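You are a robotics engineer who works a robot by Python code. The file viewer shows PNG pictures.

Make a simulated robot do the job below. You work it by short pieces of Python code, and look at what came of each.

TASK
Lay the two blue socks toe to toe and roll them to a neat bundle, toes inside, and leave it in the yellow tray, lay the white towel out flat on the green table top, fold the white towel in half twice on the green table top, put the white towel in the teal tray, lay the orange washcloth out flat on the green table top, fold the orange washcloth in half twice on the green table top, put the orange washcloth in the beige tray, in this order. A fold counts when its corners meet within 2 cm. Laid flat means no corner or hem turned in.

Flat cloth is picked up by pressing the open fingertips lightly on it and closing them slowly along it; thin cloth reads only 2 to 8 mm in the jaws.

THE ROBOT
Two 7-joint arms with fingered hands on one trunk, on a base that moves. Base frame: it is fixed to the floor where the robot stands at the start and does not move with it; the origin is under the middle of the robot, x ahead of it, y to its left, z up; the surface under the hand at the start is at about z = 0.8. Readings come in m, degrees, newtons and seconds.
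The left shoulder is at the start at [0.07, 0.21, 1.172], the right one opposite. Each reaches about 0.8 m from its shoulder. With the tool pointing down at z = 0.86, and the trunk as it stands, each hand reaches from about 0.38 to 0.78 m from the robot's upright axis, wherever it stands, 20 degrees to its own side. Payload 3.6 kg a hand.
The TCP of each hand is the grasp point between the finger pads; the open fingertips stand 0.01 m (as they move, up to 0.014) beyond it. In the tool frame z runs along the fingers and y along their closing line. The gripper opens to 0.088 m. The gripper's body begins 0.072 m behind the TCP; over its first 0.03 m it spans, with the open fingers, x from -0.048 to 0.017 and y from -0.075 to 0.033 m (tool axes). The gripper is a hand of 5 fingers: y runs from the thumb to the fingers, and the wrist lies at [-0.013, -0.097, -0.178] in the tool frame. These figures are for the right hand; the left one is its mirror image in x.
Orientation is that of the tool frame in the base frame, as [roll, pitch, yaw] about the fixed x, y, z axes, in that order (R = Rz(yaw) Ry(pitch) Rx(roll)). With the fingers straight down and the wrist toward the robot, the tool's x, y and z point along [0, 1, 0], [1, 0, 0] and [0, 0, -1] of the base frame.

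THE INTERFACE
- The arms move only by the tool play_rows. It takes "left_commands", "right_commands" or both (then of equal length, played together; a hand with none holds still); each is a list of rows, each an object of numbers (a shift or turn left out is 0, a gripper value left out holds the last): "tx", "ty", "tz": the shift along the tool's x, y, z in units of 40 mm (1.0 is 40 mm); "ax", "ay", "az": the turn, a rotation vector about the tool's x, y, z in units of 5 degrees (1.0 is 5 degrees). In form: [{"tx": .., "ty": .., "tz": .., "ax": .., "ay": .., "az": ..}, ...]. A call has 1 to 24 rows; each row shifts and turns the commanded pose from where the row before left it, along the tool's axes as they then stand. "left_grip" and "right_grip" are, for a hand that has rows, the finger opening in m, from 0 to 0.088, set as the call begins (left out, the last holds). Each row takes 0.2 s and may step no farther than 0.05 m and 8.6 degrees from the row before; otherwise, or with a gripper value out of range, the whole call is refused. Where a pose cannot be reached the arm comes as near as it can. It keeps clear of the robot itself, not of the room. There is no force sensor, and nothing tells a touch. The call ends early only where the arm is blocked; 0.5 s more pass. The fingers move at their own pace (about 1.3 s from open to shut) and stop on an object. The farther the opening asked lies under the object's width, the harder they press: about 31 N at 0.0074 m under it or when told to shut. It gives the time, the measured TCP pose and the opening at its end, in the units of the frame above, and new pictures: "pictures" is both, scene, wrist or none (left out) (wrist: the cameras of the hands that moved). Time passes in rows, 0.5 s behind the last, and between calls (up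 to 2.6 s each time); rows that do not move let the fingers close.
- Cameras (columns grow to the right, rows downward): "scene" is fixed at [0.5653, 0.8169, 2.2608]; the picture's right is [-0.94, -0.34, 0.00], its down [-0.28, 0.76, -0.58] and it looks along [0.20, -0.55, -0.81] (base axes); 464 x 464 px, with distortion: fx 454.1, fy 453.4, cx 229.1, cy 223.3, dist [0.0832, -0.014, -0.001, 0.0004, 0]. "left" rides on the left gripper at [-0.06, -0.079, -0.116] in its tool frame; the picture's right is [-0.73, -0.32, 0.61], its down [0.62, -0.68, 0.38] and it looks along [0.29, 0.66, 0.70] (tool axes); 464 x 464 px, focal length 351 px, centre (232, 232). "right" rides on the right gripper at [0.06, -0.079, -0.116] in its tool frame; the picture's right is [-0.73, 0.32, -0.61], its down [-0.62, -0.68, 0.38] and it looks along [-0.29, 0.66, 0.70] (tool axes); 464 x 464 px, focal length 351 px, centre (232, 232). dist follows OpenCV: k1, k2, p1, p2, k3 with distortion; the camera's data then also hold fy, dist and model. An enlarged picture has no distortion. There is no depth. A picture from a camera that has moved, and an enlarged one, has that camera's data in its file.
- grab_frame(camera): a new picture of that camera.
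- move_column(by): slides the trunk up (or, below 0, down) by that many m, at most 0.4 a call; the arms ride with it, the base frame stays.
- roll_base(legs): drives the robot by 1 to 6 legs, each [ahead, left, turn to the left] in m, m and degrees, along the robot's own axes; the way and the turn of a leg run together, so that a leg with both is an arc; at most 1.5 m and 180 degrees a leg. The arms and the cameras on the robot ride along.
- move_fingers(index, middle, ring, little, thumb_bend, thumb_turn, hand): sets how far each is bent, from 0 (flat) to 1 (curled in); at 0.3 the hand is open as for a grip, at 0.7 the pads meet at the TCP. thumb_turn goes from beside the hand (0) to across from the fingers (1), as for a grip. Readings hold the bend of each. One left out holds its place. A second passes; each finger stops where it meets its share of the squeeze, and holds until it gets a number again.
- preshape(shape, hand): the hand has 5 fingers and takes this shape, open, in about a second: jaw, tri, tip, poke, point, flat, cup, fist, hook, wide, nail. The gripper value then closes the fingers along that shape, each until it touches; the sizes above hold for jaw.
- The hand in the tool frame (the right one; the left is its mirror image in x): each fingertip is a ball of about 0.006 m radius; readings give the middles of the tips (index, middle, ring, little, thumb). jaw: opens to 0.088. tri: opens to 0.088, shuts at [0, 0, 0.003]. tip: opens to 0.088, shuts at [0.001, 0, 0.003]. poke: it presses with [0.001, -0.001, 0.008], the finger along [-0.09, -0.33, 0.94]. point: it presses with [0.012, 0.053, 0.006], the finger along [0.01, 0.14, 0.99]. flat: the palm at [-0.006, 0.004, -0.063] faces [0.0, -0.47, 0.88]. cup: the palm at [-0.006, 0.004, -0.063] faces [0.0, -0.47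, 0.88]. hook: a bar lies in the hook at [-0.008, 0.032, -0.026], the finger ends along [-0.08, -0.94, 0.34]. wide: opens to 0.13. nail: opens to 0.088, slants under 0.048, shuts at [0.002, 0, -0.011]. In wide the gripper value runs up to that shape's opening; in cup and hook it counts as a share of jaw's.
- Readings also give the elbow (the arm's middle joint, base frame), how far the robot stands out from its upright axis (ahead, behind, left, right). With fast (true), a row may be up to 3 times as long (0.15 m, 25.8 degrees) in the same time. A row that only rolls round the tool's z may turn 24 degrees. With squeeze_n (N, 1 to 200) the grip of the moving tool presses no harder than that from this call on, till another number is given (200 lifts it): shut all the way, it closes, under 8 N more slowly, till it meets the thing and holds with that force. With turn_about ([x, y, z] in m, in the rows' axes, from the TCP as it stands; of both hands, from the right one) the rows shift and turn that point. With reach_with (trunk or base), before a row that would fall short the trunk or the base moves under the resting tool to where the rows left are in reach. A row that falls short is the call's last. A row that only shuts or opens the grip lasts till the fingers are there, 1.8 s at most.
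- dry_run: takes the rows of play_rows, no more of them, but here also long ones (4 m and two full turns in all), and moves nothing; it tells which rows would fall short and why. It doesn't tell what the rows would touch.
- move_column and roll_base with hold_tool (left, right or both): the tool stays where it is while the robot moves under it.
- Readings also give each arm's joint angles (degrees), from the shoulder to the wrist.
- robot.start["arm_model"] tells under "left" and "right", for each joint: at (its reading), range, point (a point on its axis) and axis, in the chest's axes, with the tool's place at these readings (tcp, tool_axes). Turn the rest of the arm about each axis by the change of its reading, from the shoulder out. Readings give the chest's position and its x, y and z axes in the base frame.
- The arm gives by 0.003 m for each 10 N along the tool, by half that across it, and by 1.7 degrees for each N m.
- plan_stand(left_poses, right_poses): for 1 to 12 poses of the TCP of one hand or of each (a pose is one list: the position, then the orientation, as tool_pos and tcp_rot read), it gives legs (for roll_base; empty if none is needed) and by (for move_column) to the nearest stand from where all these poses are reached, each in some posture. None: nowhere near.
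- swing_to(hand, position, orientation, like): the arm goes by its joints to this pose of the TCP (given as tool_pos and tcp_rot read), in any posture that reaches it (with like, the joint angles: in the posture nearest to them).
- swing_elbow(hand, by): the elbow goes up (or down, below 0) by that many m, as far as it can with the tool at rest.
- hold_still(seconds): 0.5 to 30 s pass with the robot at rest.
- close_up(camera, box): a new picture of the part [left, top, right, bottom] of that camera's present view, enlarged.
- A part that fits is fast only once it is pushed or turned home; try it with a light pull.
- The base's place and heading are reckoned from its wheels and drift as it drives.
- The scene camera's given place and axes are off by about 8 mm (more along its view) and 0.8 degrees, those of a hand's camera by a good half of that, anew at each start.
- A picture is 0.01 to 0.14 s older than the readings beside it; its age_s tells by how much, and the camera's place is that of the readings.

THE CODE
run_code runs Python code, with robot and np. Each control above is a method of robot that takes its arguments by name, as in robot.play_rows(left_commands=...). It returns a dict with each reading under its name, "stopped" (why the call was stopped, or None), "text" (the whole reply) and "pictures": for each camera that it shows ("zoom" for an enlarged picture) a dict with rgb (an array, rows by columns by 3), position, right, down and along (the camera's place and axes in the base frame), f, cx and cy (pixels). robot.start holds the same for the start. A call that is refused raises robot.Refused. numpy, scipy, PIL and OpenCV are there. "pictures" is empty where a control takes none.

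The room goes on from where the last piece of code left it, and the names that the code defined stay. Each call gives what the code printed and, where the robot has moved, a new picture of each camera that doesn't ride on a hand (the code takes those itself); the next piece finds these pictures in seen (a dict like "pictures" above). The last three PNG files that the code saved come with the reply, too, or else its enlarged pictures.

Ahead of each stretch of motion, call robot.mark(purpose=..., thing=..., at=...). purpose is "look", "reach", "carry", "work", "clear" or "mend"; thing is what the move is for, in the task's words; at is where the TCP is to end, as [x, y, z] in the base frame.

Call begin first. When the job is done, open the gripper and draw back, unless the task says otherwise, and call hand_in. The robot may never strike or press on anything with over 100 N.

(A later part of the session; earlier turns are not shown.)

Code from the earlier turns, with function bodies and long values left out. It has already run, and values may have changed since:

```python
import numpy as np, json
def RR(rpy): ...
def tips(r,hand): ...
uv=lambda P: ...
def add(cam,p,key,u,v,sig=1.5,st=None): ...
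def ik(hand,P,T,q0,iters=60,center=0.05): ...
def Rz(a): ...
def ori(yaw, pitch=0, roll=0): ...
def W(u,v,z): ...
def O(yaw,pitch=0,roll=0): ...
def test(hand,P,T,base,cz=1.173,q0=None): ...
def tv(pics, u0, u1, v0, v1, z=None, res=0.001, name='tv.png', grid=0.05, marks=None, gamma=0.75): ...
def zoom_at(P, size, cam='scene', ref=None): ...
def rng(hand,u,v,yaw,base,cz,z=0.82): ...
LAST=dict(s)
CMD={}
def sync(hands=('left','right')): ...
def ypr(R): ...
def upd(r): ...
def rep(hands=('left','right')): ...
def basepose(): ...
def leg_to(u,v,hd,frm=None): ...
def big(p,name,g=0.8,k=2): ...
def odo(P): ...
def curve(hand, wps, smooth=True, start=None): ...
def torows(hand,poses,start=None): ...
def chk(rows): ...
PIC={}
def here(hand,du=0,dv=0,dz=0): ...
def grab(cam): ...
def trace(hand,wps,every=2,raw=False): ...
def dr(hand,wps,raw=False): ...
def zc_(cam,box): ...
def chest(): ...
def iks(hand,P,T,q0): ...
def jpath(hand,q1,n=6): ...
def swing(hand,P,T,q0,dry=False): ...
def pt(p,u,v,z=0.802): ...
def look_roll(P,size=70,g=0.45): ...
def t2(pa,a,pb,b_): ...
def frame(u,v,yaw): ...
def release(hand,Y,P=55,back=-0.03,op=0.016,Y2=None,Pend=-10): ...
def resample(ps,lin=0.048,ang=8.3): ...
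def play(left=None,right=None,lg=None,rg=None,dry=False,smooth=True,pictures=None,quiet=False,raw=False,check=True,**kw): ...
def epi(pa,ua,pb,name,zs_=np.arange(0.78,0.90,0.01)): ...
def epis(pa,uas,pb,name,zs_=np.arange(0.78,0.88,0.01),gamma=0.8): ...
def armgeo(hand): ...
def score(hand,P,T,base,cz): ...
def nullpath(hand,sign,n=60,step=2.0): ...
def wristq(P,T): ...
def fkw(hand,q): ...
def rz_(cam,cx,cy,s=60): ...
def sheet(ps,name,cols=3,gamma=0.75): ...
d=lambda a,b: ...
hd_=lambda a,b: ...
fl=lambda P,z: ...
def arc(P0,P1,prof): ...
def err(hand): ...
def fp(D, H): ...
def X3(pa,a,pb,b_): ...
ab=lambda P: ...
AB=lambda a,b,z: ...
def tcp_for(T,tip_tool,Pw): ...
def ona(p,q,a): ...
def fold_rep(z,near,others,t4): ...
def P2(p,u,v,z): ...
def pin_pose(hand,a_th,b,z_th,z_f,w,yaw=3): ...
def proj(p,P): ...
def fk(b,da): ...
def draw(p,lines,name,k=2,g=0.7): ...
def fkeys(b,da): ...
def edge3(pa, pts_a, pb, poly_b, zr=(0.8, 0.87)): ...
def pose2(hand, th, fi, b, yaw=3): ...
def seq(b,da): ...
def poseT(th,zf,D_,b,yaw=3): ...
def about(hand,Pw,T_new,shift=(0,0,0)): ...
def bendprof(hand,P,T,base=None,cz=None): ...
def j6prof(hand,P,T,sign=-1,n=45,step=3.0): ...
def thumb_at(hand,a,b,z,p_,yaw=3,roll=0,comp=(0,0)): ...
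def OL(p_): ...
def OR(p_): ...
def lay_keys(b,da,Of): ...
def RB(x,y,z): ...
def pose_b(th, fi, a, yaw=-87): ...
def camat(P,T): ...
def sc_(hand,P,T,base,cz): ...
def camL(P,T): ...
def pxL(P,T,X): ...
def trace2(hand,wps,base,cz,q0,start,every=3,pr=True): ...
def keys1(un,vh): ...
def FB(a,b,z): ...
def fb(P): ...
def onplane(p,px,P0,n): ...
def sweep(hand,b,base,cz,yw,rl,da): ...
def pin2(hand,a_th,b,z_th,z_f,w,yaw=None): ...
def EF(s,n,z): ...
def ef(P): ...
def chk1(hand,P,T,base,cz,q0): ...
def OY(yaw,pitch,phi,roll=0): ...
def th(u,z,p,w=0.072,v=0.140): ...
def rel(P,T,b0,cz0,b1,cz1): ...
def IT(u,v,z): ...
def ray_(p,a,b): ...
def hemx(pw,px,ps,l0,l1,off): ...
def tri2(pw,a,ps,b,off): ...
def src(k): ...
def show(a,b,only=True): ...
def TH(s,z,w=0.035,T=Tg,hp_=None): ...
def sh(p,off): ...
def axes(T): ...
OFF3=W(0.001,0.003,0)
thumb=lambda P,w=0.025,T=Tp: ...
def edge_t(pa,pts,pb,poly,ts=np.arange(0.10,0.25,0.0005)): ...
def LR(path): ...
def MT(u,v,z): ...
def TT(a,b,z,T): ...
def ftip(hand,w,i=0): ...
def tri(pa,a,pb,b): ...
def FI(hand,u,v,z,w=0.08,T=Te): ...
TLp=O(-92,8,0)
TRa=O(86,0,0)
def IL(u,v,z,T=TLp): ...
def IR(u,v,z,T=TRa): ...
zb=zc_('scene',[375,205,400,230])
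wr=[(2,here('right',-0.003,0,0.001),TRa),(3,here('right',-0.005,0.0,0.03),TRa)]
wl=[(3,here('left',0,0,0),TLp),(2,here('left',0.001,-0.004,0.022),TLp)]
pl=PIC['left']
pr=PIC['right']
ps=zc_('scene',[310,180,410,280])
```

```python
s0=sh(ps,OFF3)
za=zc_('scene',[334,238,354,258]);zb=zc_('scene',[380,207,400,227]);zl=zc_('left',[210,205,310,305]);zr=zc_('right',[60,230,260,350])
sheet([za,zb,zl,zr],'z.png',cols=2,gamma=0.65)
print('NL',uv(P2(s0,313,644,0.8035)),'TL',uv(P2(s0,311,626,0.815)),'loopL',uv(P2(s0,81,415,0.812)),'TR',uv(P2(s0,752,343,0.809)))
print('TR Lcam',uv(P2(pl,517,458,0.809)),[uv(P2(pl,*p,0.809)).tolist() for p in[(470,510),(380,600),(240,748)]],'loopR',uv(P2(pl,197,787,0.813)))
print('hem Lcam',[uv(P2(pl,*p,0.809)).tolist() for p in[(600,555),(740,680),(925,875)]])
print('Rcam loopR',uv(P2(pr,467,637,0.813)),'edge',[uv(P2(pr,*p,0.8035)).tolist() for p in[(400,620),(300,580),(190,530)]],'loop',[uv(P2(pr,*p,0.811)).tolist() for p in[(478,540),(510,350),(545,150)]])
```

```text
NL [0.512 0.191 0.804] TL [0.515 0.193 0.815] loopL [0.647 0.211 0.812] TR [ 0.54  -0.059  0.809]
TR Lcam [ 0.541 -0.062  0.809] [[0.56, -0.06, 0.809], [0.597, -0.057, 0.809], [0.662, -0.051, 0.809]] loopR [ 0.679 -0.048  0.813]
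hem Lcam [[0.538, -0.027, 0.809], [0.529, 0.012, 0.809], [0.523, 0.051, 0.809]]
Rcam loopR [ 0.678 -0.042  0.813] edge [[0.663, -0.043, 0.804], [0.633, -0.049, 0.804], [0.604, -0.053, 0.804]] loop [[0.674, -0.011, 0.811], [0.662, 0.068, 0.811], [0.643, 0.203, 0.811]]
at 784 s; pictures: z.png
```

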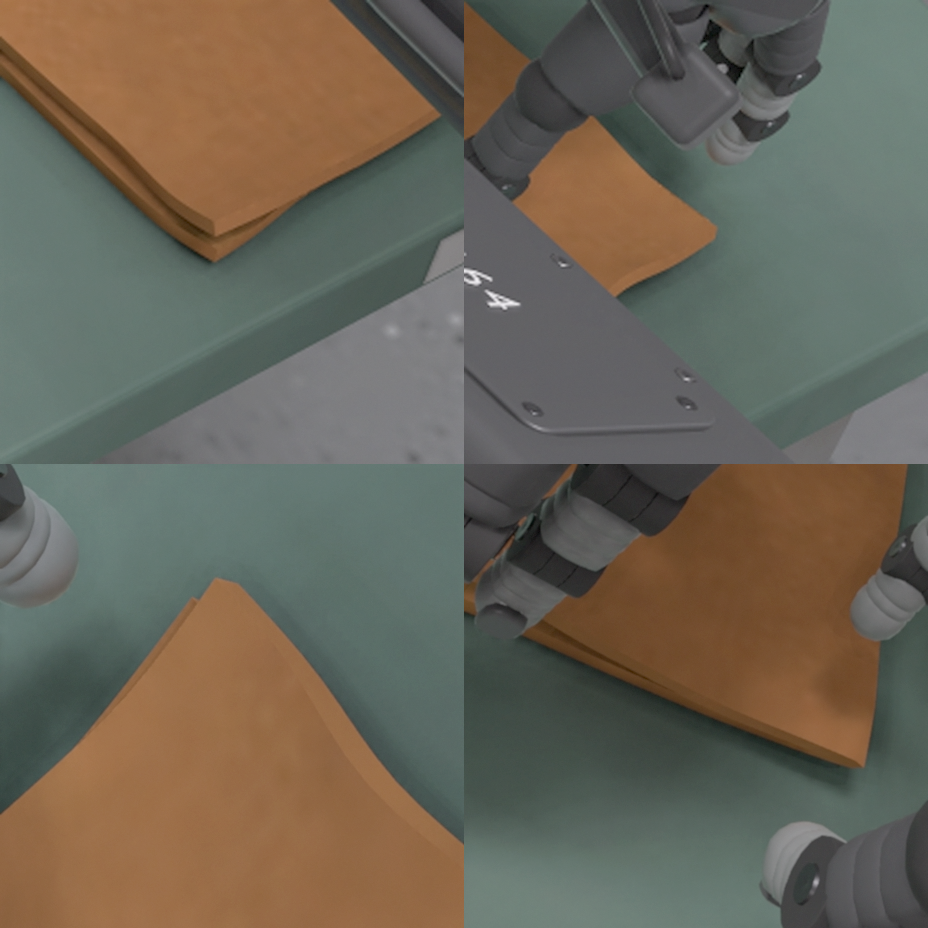

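```python
FO=np.array([0.512,0.192]);FA=7.0
aL,aR=0.019,0.115
w0=0.03;hf=w0/2+0.0062
TL2=O(FA-90,11,0);TR2=O(FA+90,-11,0)
PL2=tcp_for(TL2,[0,-hf,0.003],FB(aL,-0.227,0.8125));PR2=tcp_for(TR2,[0,hf,0.003],FB(aR,-0.229,0.8125))
print(fb(PL2),fb(PR2))
kk=[(3,-0.222,0.845,5,-5,0),(3,-0.185,0.885,-5,3,-2),(4,-0.125,0.915,-20,14,-6),(4,-0.07,0.88,-36,28,-11),(3,-0.035,0.84,-46,38,-14)]
wl=[(3,PL2,TL2)]+[(n,FB(aL,b,z),O(FA-90,pl_,0)) for n,b,z,pl_,pr_,rr in kk]
wr=[(3,PR2,TR2)]+[(n,FB(aR,b,z),O(FA+90,pr_,rr)) for n,b,z,pl_,pr_,rr in kk]
trace('left',wl,3);trace('right',wr,3)
play(left=wl,right=wr,dry=True)
```

```text
[ 0.019  -0.2484  0.8114] [ 0.115  -0.2504  0.8114]
3 [  68.    1. -101.   73.   75.  -48.   -9.] 0.0 0.0 elb [0.473 0.272 1.097] wr [0.566 0.01  1.004]
6 [ 65.  12. -93.  86.  71. -49.  -9.] 0.0 0.0 elb [0.468 0.327 1.089] wr [0.56  0.056 1.031]
9 [ 63.  25. -86.  99.  72. -45. -12.] 0.0 0.0 elb [0.448 0.395 1.085] wr [0.552 0.123 1.054]
12 [ 57.  38. -79. 108.  82. -37. -25.] 0.0 0.0 elb [0.41  0.458 1.08 ] wr [0.543 0.199 1.056]
15 [ 42.  46. -68. 108. 104. -33. -56.] 0.0 0.0 elb [0.354 0.495 1.054] wr [0.534 0.268 1.014]
18 [ 18.  42. -43.  98. 119. -46. -85.] 0.0 0.0 elb [0.286 0.482 0.995] wr [0.527 0.325 0.944]
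3 [ 67.  32. -99.  57. -39.  56.  81.] 0.0 0.0 elb [ 0.446 -0.265  1.108] wr [ 0.685 -0.169  0.968]
6 [ 72.  33. -98.  68. -52.  52.  98.] 0.0 0.0 elb [ 0.453 -0.269  1.129] wr [ 0.679 -0.124  1.014]
9 [  79.   31. -100.   79.  -67.   51.  118.] 0.0 0.0 elb [ 0.466 -0.258  1.159] wr [ 0.665 -0.064  1.068]
12 [  84.   24. -102.   83.  -79.   52.  136.] 0.0 0.0 elb [ 0.484 -0.224  1.184] wr [0.646 0.007 1.106]
15 [  85.   13. -104.   81.  -93.   56.  151.] 0.0 0.0 elb [ 0.497 -0.17   1.184] wr [0.624 0.081 1.103]
18 [  78.    1. -102.   71. -107.   65.  159.] 0.0 0.0 elb [ 0.492 -0.104  1.149] wr [0.602 0.155 1.069]
20 rows: every row is in reach
at 784 s; pictures: scene
```

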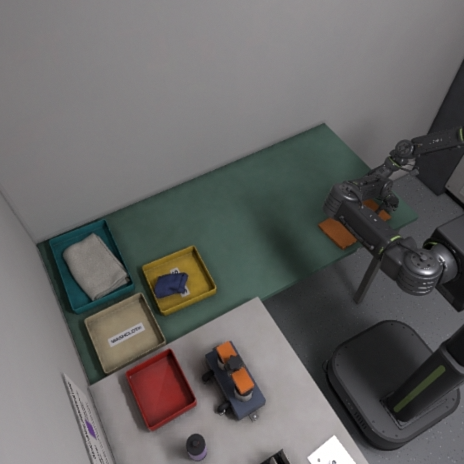

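```python
robot.mark(purpose='reach',thing='orange washcloth',at=list(map(float,PL2)))
wl=[(4,PL2+W(0,0,0.02),TL2),(3,PL2,TL2)];wr=[(4,PR2+W(0,0,0.022),TR2),(3,PR2,TR2)]
r=play(left=wl,right=wr,lg=w0,rg=w0,pictures='wrist')
for hd in('left','right'): print(hd,[fb(t).tolist() for t in tips(LAST,hd)])
zl=zc_('left',[170,190,340,360]);zr=zc_('right',[130,190,300,360]);big(zl,'l.png',0.6);big(zr,'r.png',0.6)
zb=zc_('scene',[372,200,402,230]);big(zb,'b.png',0.7)
```

```text
t 786.1 stopped None base [0.117 0.08  0.5  ] chest z 1.2188
  left [ 0.5612 -0.0529  0.8137] [-83.2  11.    0.3] err mm [ 0.  -0.6  2.3] w 0.0293 q [78, -2, -115, 74, 87, -37, -6] elb [0.487 0.257 1.143] bend [0.57, 0.57, 0.56, 0.56, 0.56, 1.0] tipz [0.8068 0.8063 0.8086 0.8189 0.8158]
  right [ 0.6579 -0.0409  0.8149] [ 96.6 -10.9  -0.2] err mm [1.2 1.6 3.5] w 0.0305 q [76, 30, -117, 59, -22, 51, 74] elb [ 0.459 -0.261  1.138] bend [0.57, 0.56, 0.56, 0.57, 0.57, 1.0] tipz [0.8158 0.8158 0.8193 0.8293 0.8089]
left [[0.0137, -0.2679, 0.8068], [0.0281, -0.2688, 0.8063], [0.0416, -0.2699, 0.8086], [0.0557, -0.2735, 0.8189], [0.0195, -0.2278, 0.8158]]
right [[0.1112, -0.2281, 0.8158], [0.125, -0.2279, 0.8158], [0.1388, -0.2273, 0.8193], [0.1531, -0.2281, 0.8293], [0.1159, -0.2687, 0.8089]]
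at 786 s; pictures: scene, l.png, r.png, b.png
```

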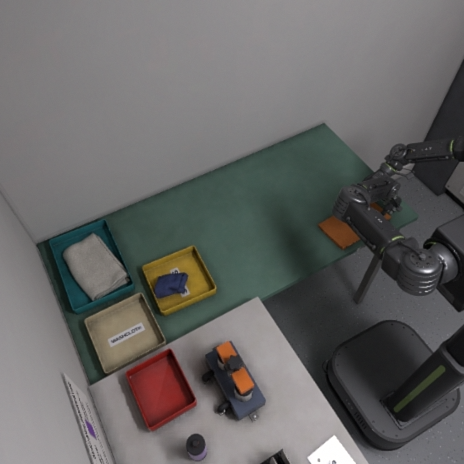

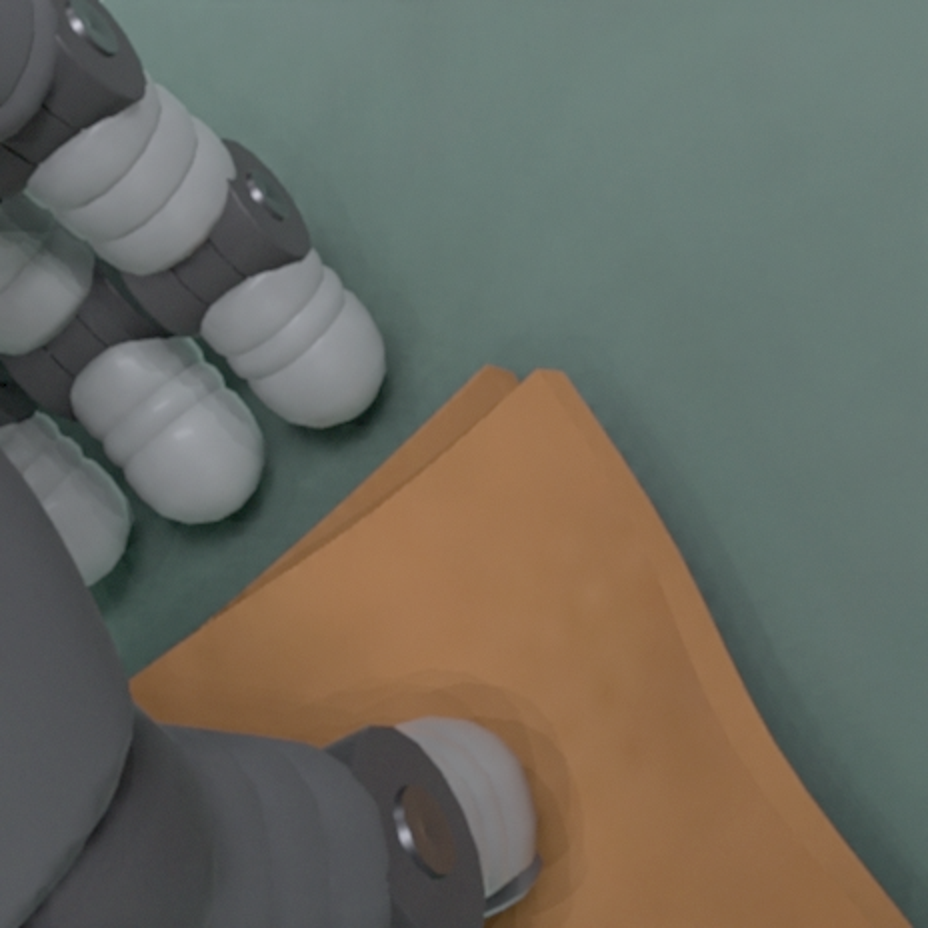

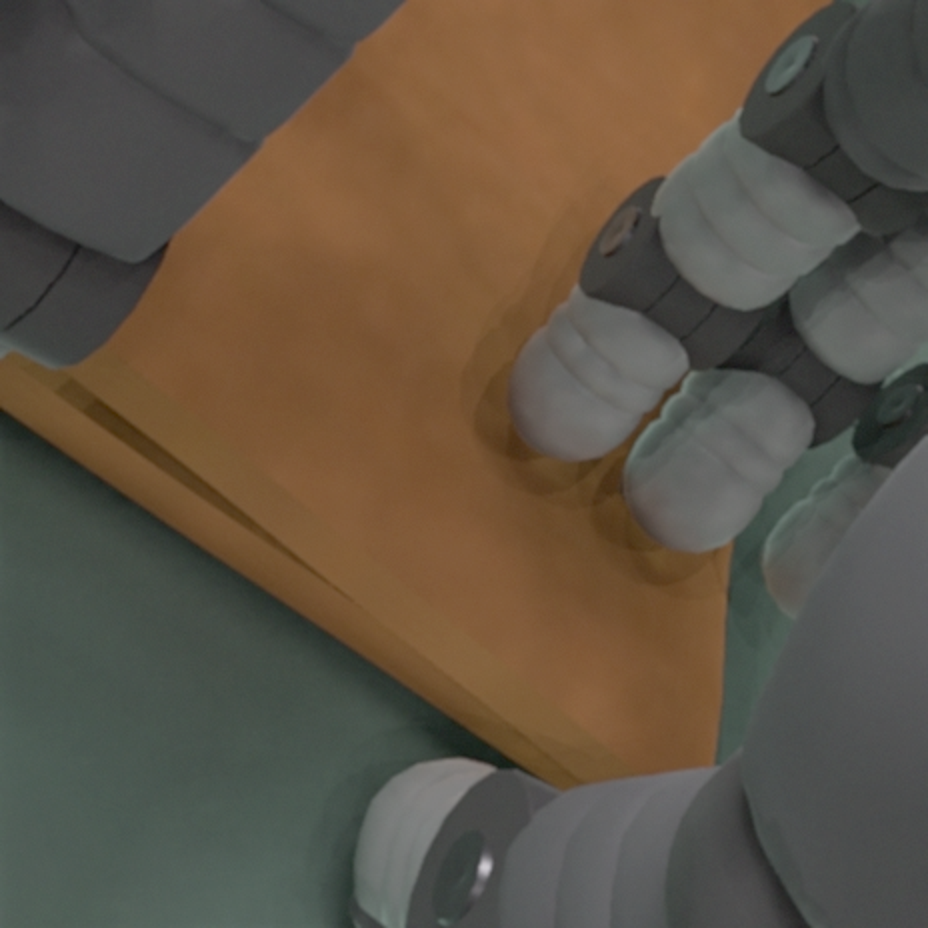

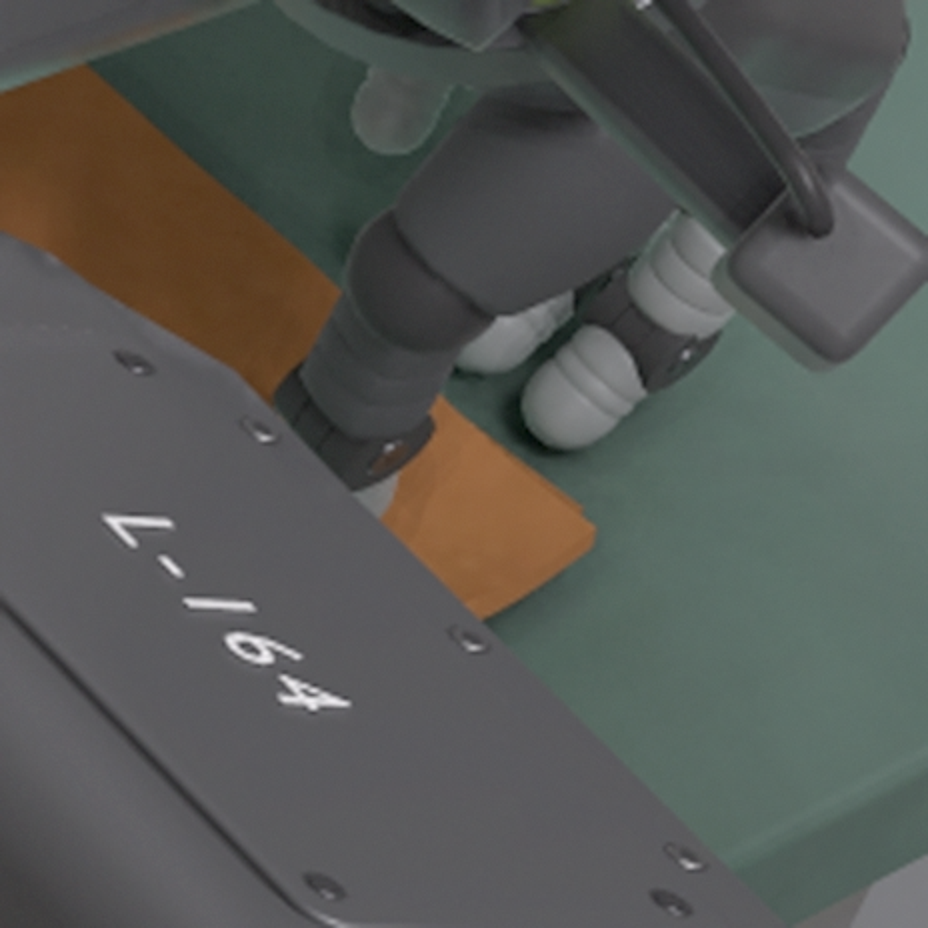

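```python
eb=FB(0,1,0)-FB(0,0,0);ea=FB(1,0,0)-FB(0,0,0);Zv=np.array([0,0,1.])
TL3=O(FA-90,9,0);TR3=O(FA+90,-10,0)
PL3=here('left',0,0,-0.002);PR3=here('right',0,0,-0.0035)
play(left=[(2,PL3,TL3)],right=[(2,PR3,TR3)],quiet=True)
for hd in('left','right'): print(hd,[fb(t).tolist() for t in tips(LAST,hd)])
TL4=O(FA-90,15,0);TR4=O(FA+90,-15,0)
r=play(left=[(4,PL3+0.007*eb,TL4)],right=[(4,PR3+0.007*eb,TR4)],lg=0.016,rg=0.016,squeeze_n=7,pictures='wrist')
for hd in('left','right'): print(hd,[fb(t).tolist() for t in tips(LAST,hd)])
zl=zc_('left',[170,190,340,360]);zr=zc_('right',[130,190,300,360]);big(zl,'l.png',0.6);big(zr,'r.png',0.6)
zb=zc_('scene',[372,200,402,230]);big(zb,'b.png',0.7)
```

```text
left [[0.0138, -0.2683, 0.8063], [0.0282, -0.2691, 0.8059], [0.0417, -0.2701, 0.8082], [0.0558, -0.2734, 0.8187], [0.0198, -0.2272, 0.8125]]
right [[0.1109, -0.2286, 0.8125], [0.1256, -0.2282, 0.8131], [0.1375, -0.2278, 0.8168], [0.1519, -0.2284, 0.8268], [0.1139, -0.2696, 0.8083]]
t 788.9 stopped None base [0.117 0.08  0.5  ] chest z 1.2223
  left [ 0.5604 -0.0458  0.811 ] [-83.2  14.8   0.4] err mm [ 0.1 -0.6  1.6] w 0.0148 q [76, -2, -113, 72, 85, -43, -6] elb [0.483 0.256 1.136] bend [0.67, 0.64, 0.67, 0.67, 0.64, 1.0] tipz [0.8069 0.8041 0.8084 0.8179 0.8119]
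  right [ 0.6556 -0.0349  0.8106] [ 96.8 -15.   -0.5] err mm [-0.2  0.6  2.7] w 0.0145 q [72, 30, -113, 55, -19, 54, 70] elb [ 0.454 -0.259  1.124] bend [0.67, 0.66, 0.7, 0.7, 0.63, 1.0] tipz [0.8102 0.8114 0.8127 0.8231 0.8071]
left [[0.0145, -0.2521, 0.8069], [0.0278, -0.254, 0.8041], [0.0424, -0.2518, 0.8084], [0.0548, -0.2559, 0.8179], [0.0186, -0.2323, 0.8119]]
right [[0.1095, -0.2329, 0.8102], [0.1246, -0.2318, 0.8114], [0.1376, -0.2361, 0.8127], [0.1515, -0.2375, 0.8231], [0.113, -0.2524, 0.8071]]
at 789 s; pictures: scene, l.png, r.png, b.png
```

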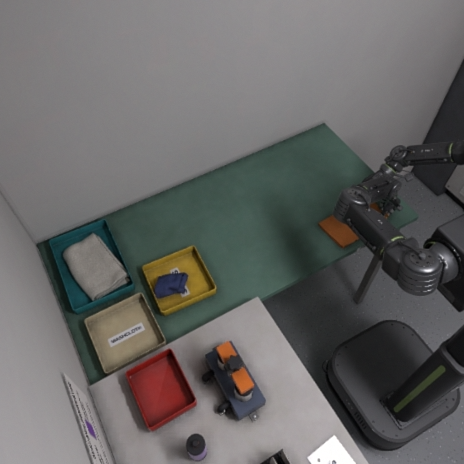

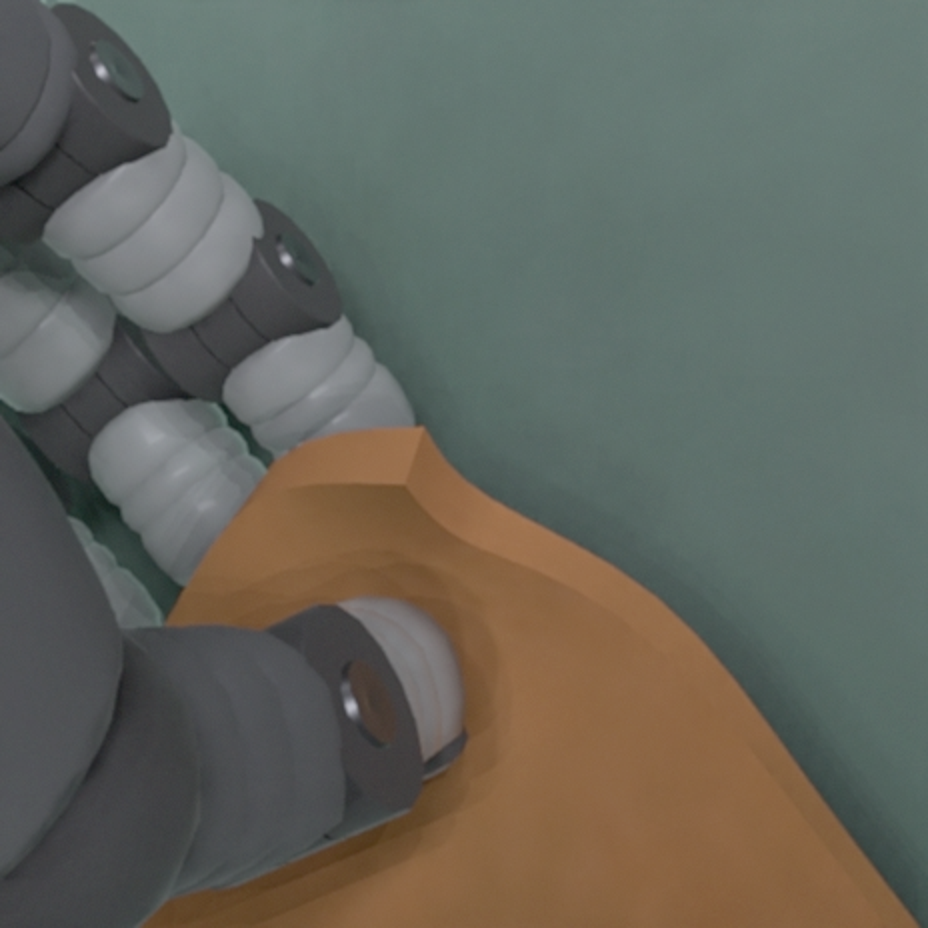

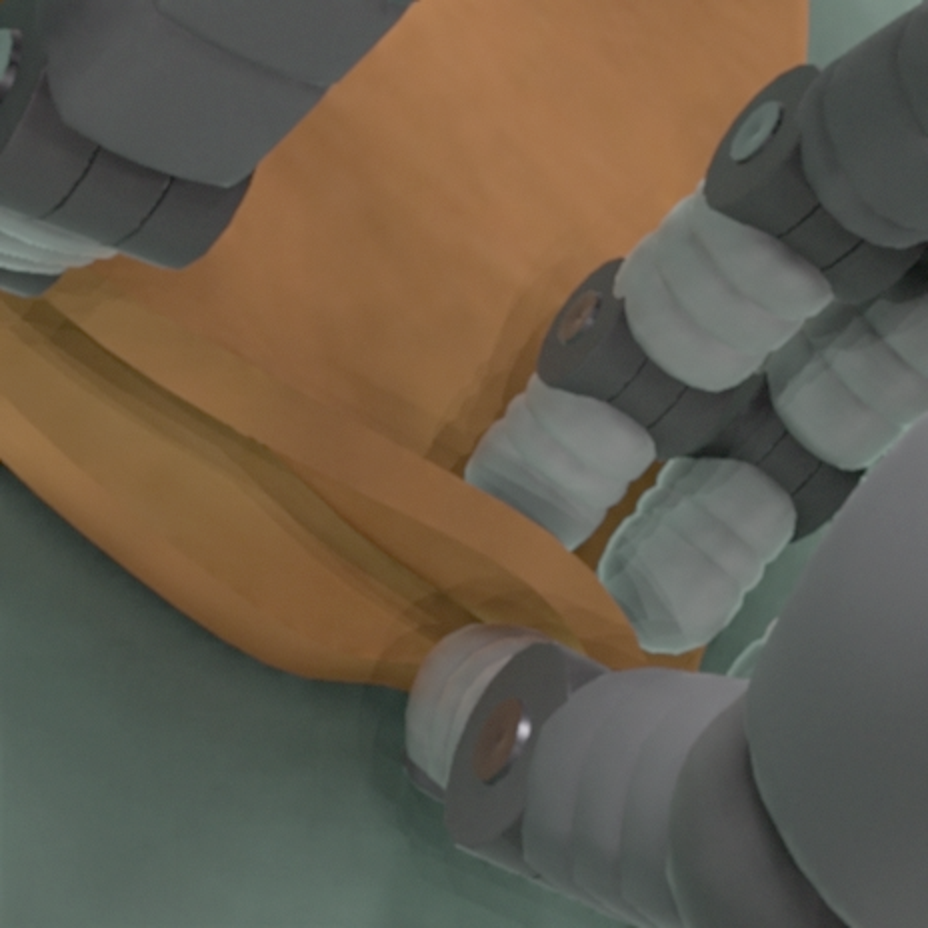

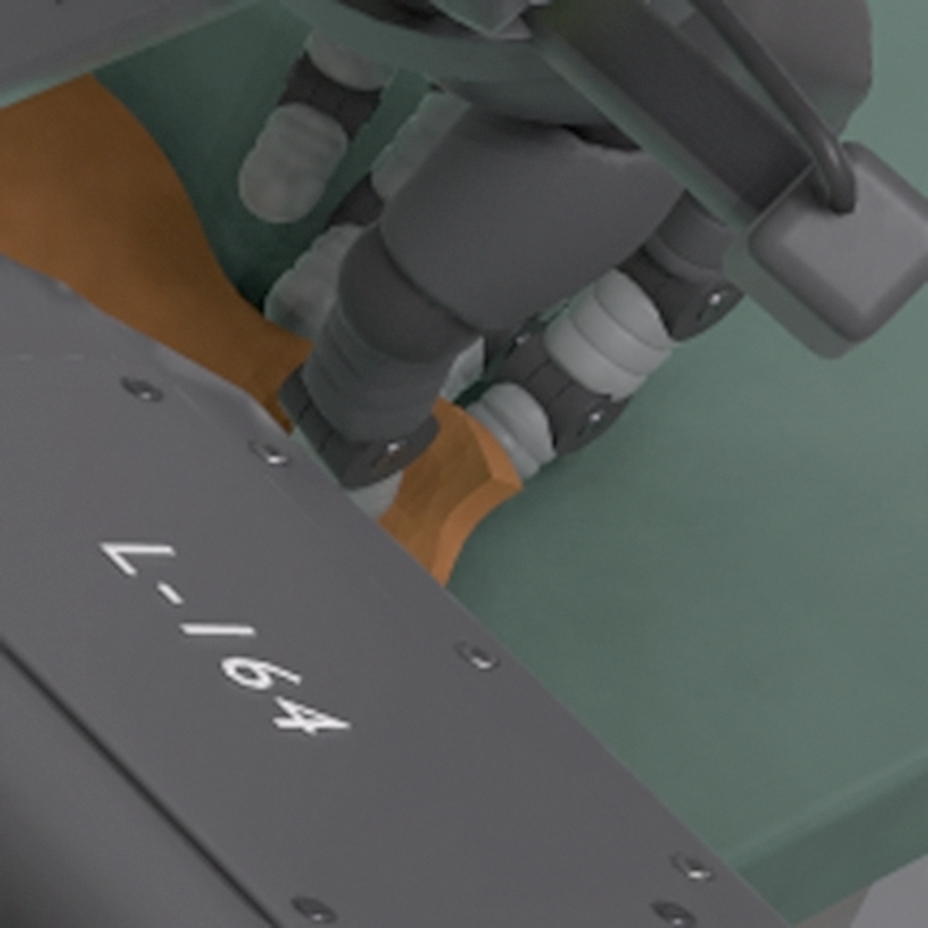

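```python
big(PIC['right'],'r.png',0.5);big(PIC['left'],'l.png',0.6)
zb=zc_('scene',[380,208,396,224]);big(zb,'b.png',0.55)
```

```text
at 789 s; pictures: r.png, l.png, b.png
```

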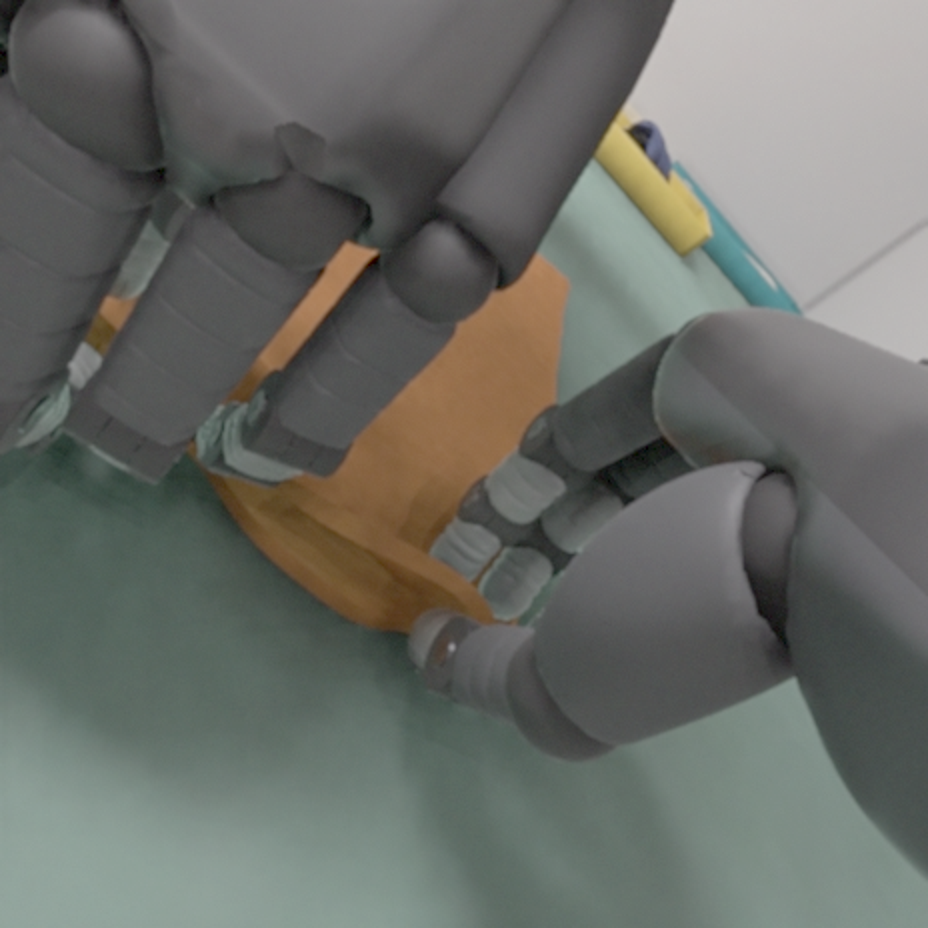

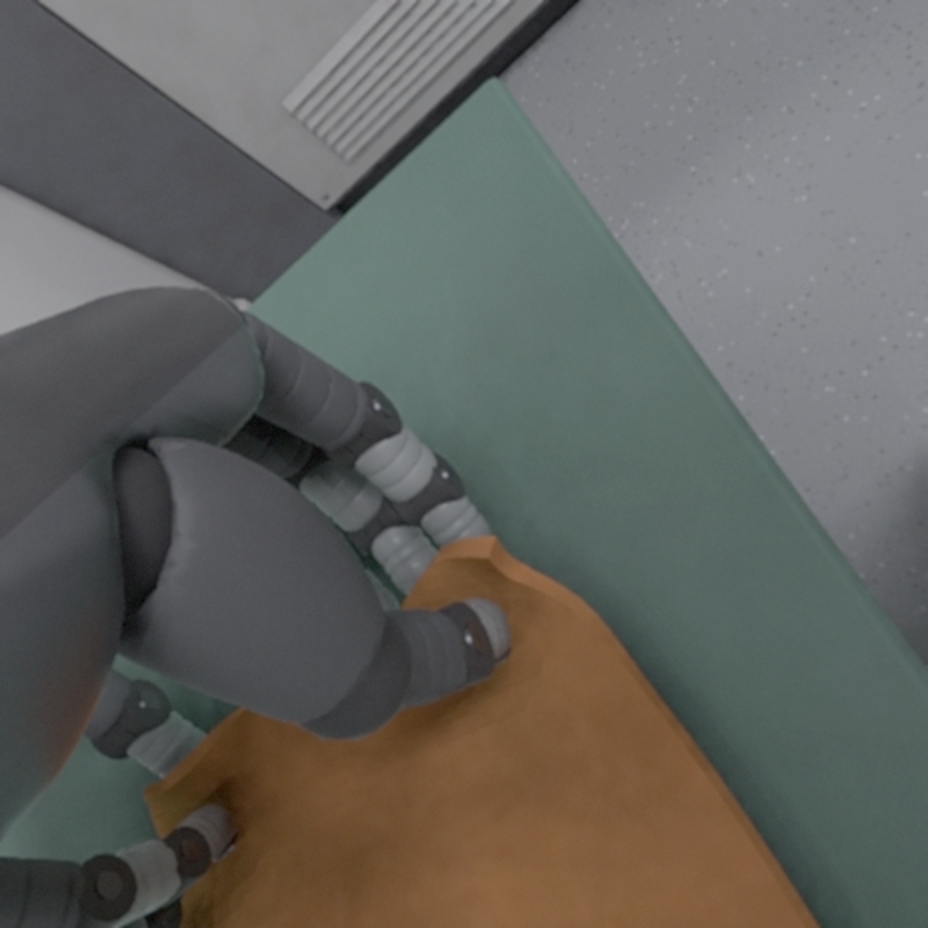

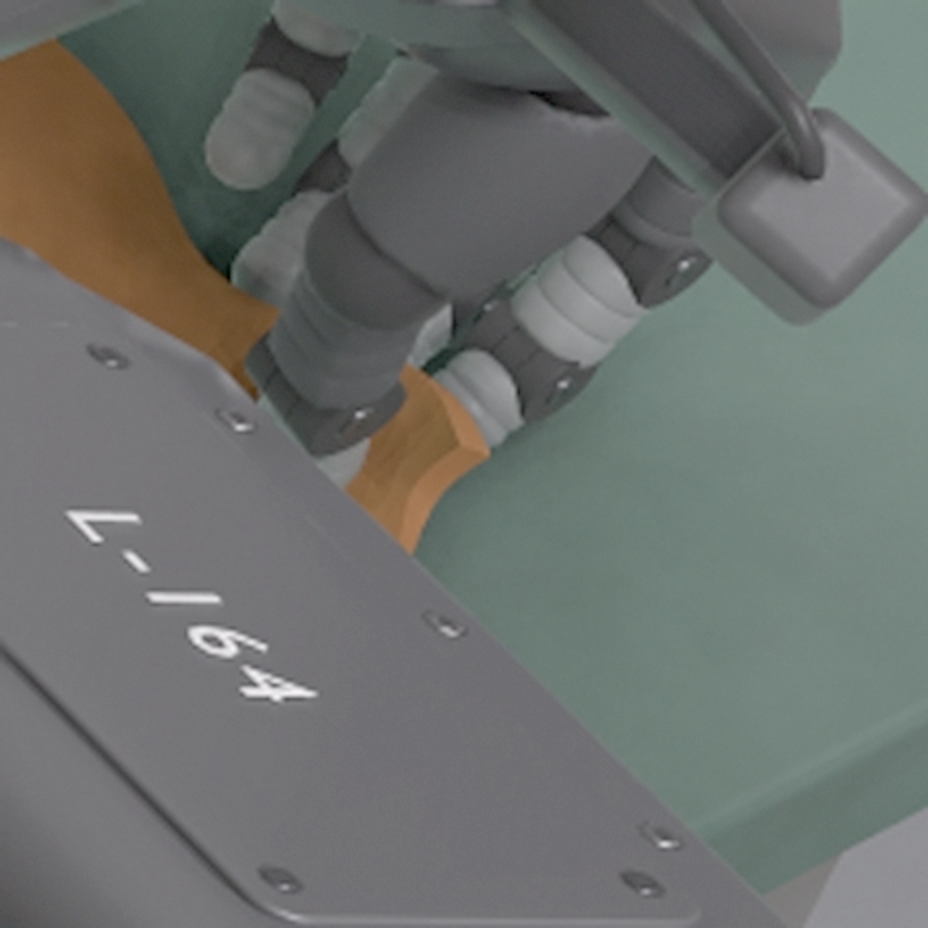

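```python
robot.mark(purpose='work',thing='orange washcloth: second fold',at=list(map(float,FB(aL,-0.02,0.835))))
PL,TL=CMD['left'];PR,TR=CMD['right']
wl=[(3,PL+0.002*eb+0.0005*Zv,TL),(4,PL+0.006*eb+0.027*Zv,O(FA-90,9,0))]
wr=[(3,PR+0.002*eb+0.0005*Zv,TR),(4,PR+0.006*eb+0.028*Zv,O(FA+90,-9,0))]
r=play(left=wl,right=wr,lg=0,rg=0,squeeze_n=13,pictures='wrist',smooth=False)
big(PIC['right'],'r.png',0.5);big(PIC['left'],'l.png',0.6)
zb=zc_('scene',[370,198,402,230]);big(zb,'b.png',0.6)
```

```text
t 791.2 stopped None base [0.117 0.08  0.5  ] chest z 1.2208
  left [ 0.5602 -0.0389  0.8381] [-83.2   9.1   0.3] err mm [0.6 0.4 1.7] w 0.005 q [78, 4, -111, 81, 82, -39, -4] elb [0.49  0.286 1.148] bend [0.67, 0.69, 0.71, 0.71, 0.69, 1.0] tipz [0.8338 0.8343 0.837  0.8473 0.8377]
  right [ 0.6551 -0.0302  0.8375] [96.8 -9.1 -0.3] err mm [-0.  -0.6  1.6] w 0.002 q [80, 31, -119, 66, -24, 48, 79] elb [ 0.461 -0.267  1.16 ] bend [0.68, 0.71, 0.71, 0.72, 0.68, 1.0] tipz [0.8344 0.8354 0.8373 0.8476 0.8357]
at 793 s; pictures: scene, r.png, l.png, b.png
```

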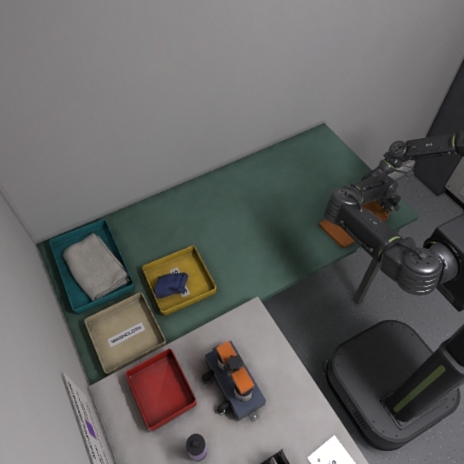

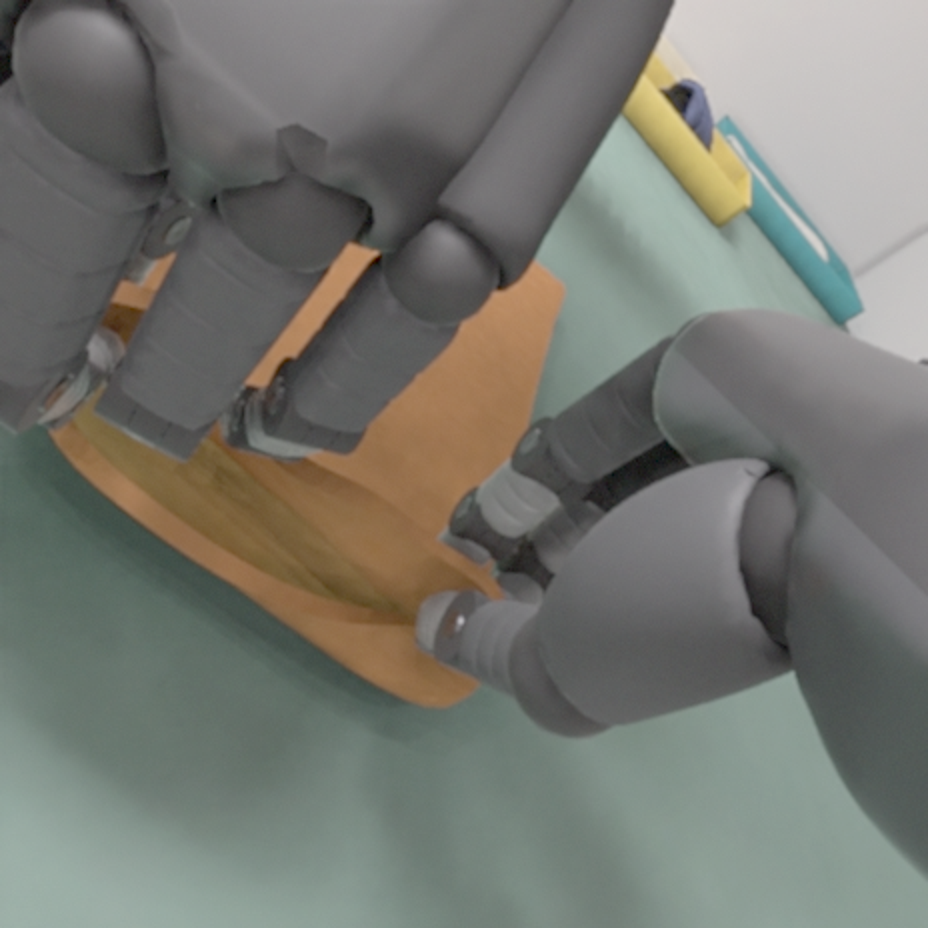

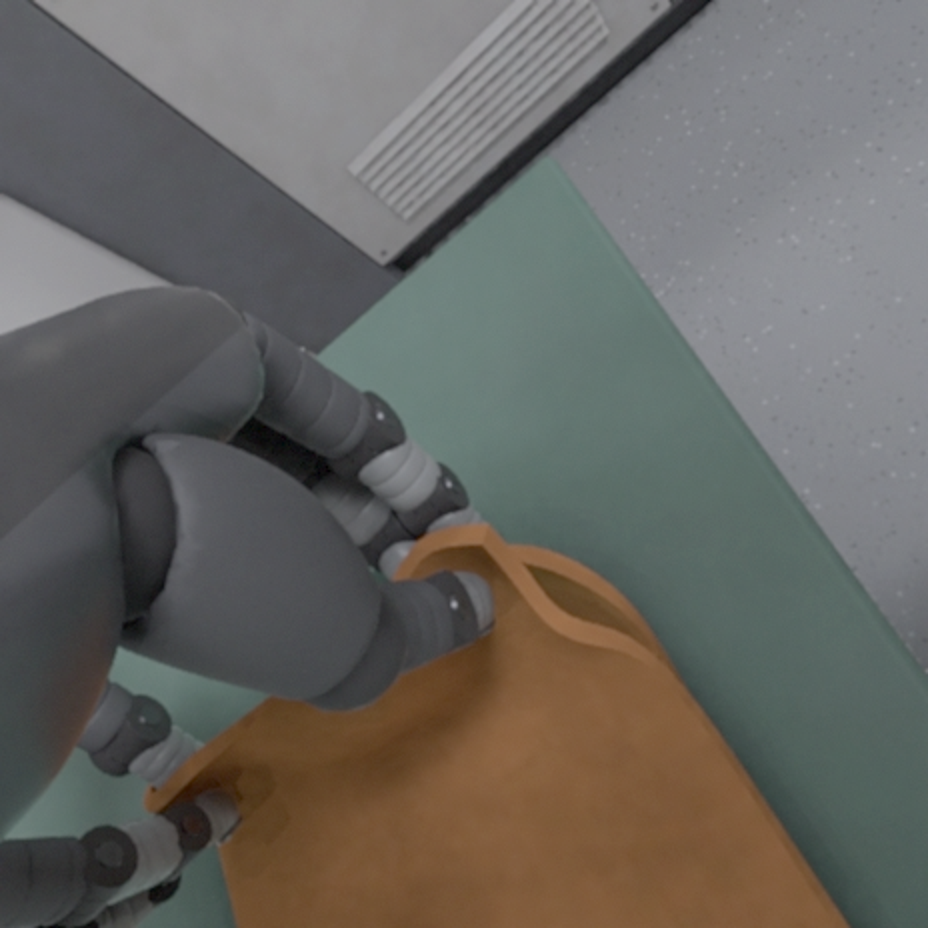

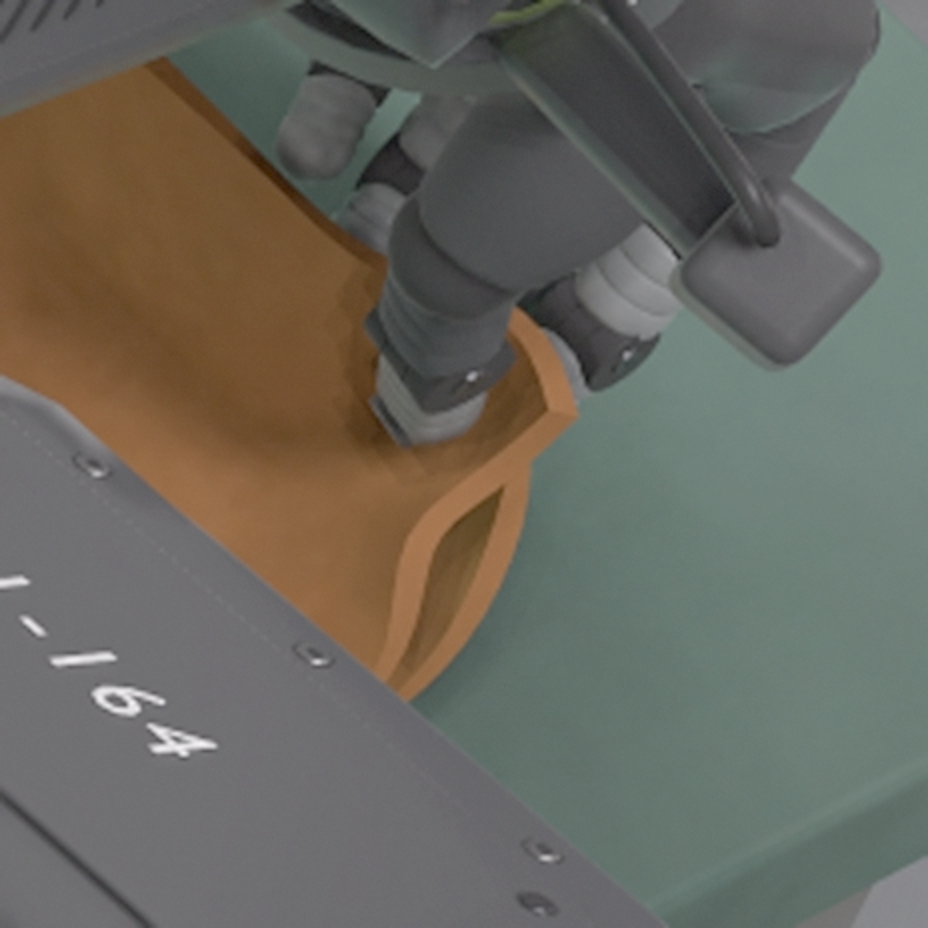

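```python
print(fb(CMD['left'][0]),fb(CMD['right'][0]))
pl=PIC['left'];Pl=np.array(LAST['left_tool_pos']);Tl=RR(LAST['left_tcp_rot'])
for y in(-0.004,0,0.003):print('top corner in tool',(Tl.T@(onplane(pl,(490,533),Pl+Tl[:,1]*y,Tl[:,1])-Pl)).round(4))
kk=[(4,-0.190,0.882,-3,1,-2),(4,-0.135,0.918,-17,12,-5)]
wl=[(n,FB(aL,b,z),O(FA-90,pl_,0)) for n,b,z,pl_,pr_,rr in kk]
wr=[(n,FB(aR-0.001,b-0.002,z),O(FA+90,pr_,rr)) for n,b,z,pl_,pr_,rr in kk]
r=play(left=wl,right=wr,pictures='wrist')
big(PIC['right'],'r.png',0.5);big(PIC['left'],'l.png',0.6)
ps=zc_('scene',[310,180,410,280]);big(ps,'s.png',0.7)
```

```text
[ 0.019  -0.2354  0.8364] [ 0.115  -0.2374  0.8359]
top corner in tool [-0.0183 -0.004  -0.0159]
top corner in tool [-0.016   0.     -0.0107]
top corner in tool [-0.0143  0.003  -0.0067]
t 798.3 stopped None base [0.117 0.08  0.5  ] chest z 1.2179
  left [0.5459 0.0618 0.9183] [-83.1 -17.1   0.4] err mm [-1.4  1.4  0.3] w 0.0049 q [77, 39, -103, 110, 92, -21, -24] elb [0.433 0.464 1.153] bend [0.66, 0.69, 0.71, 0.71, 0.71, 1.0] tipz [0.9182 0.9183 0.9191 0.9295 0.9171]
  right [0.6416 0.0714 0.9197] [96.7 11.9 -5.3] err mm [-0.2  1.5  1.7] w 0.0017 q [106, 13, -134, 85, -45, 32, 124] elb [ 0.49  -0.177  1.282] bend [0.68, 0.71, 0.72, 0.72, 0.69, 1.0] tipz [0.9142 0.9173 0.9214 0.9328 0.9197]
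at 798 s; pictures: scene, r.png, l.png, s.png
```

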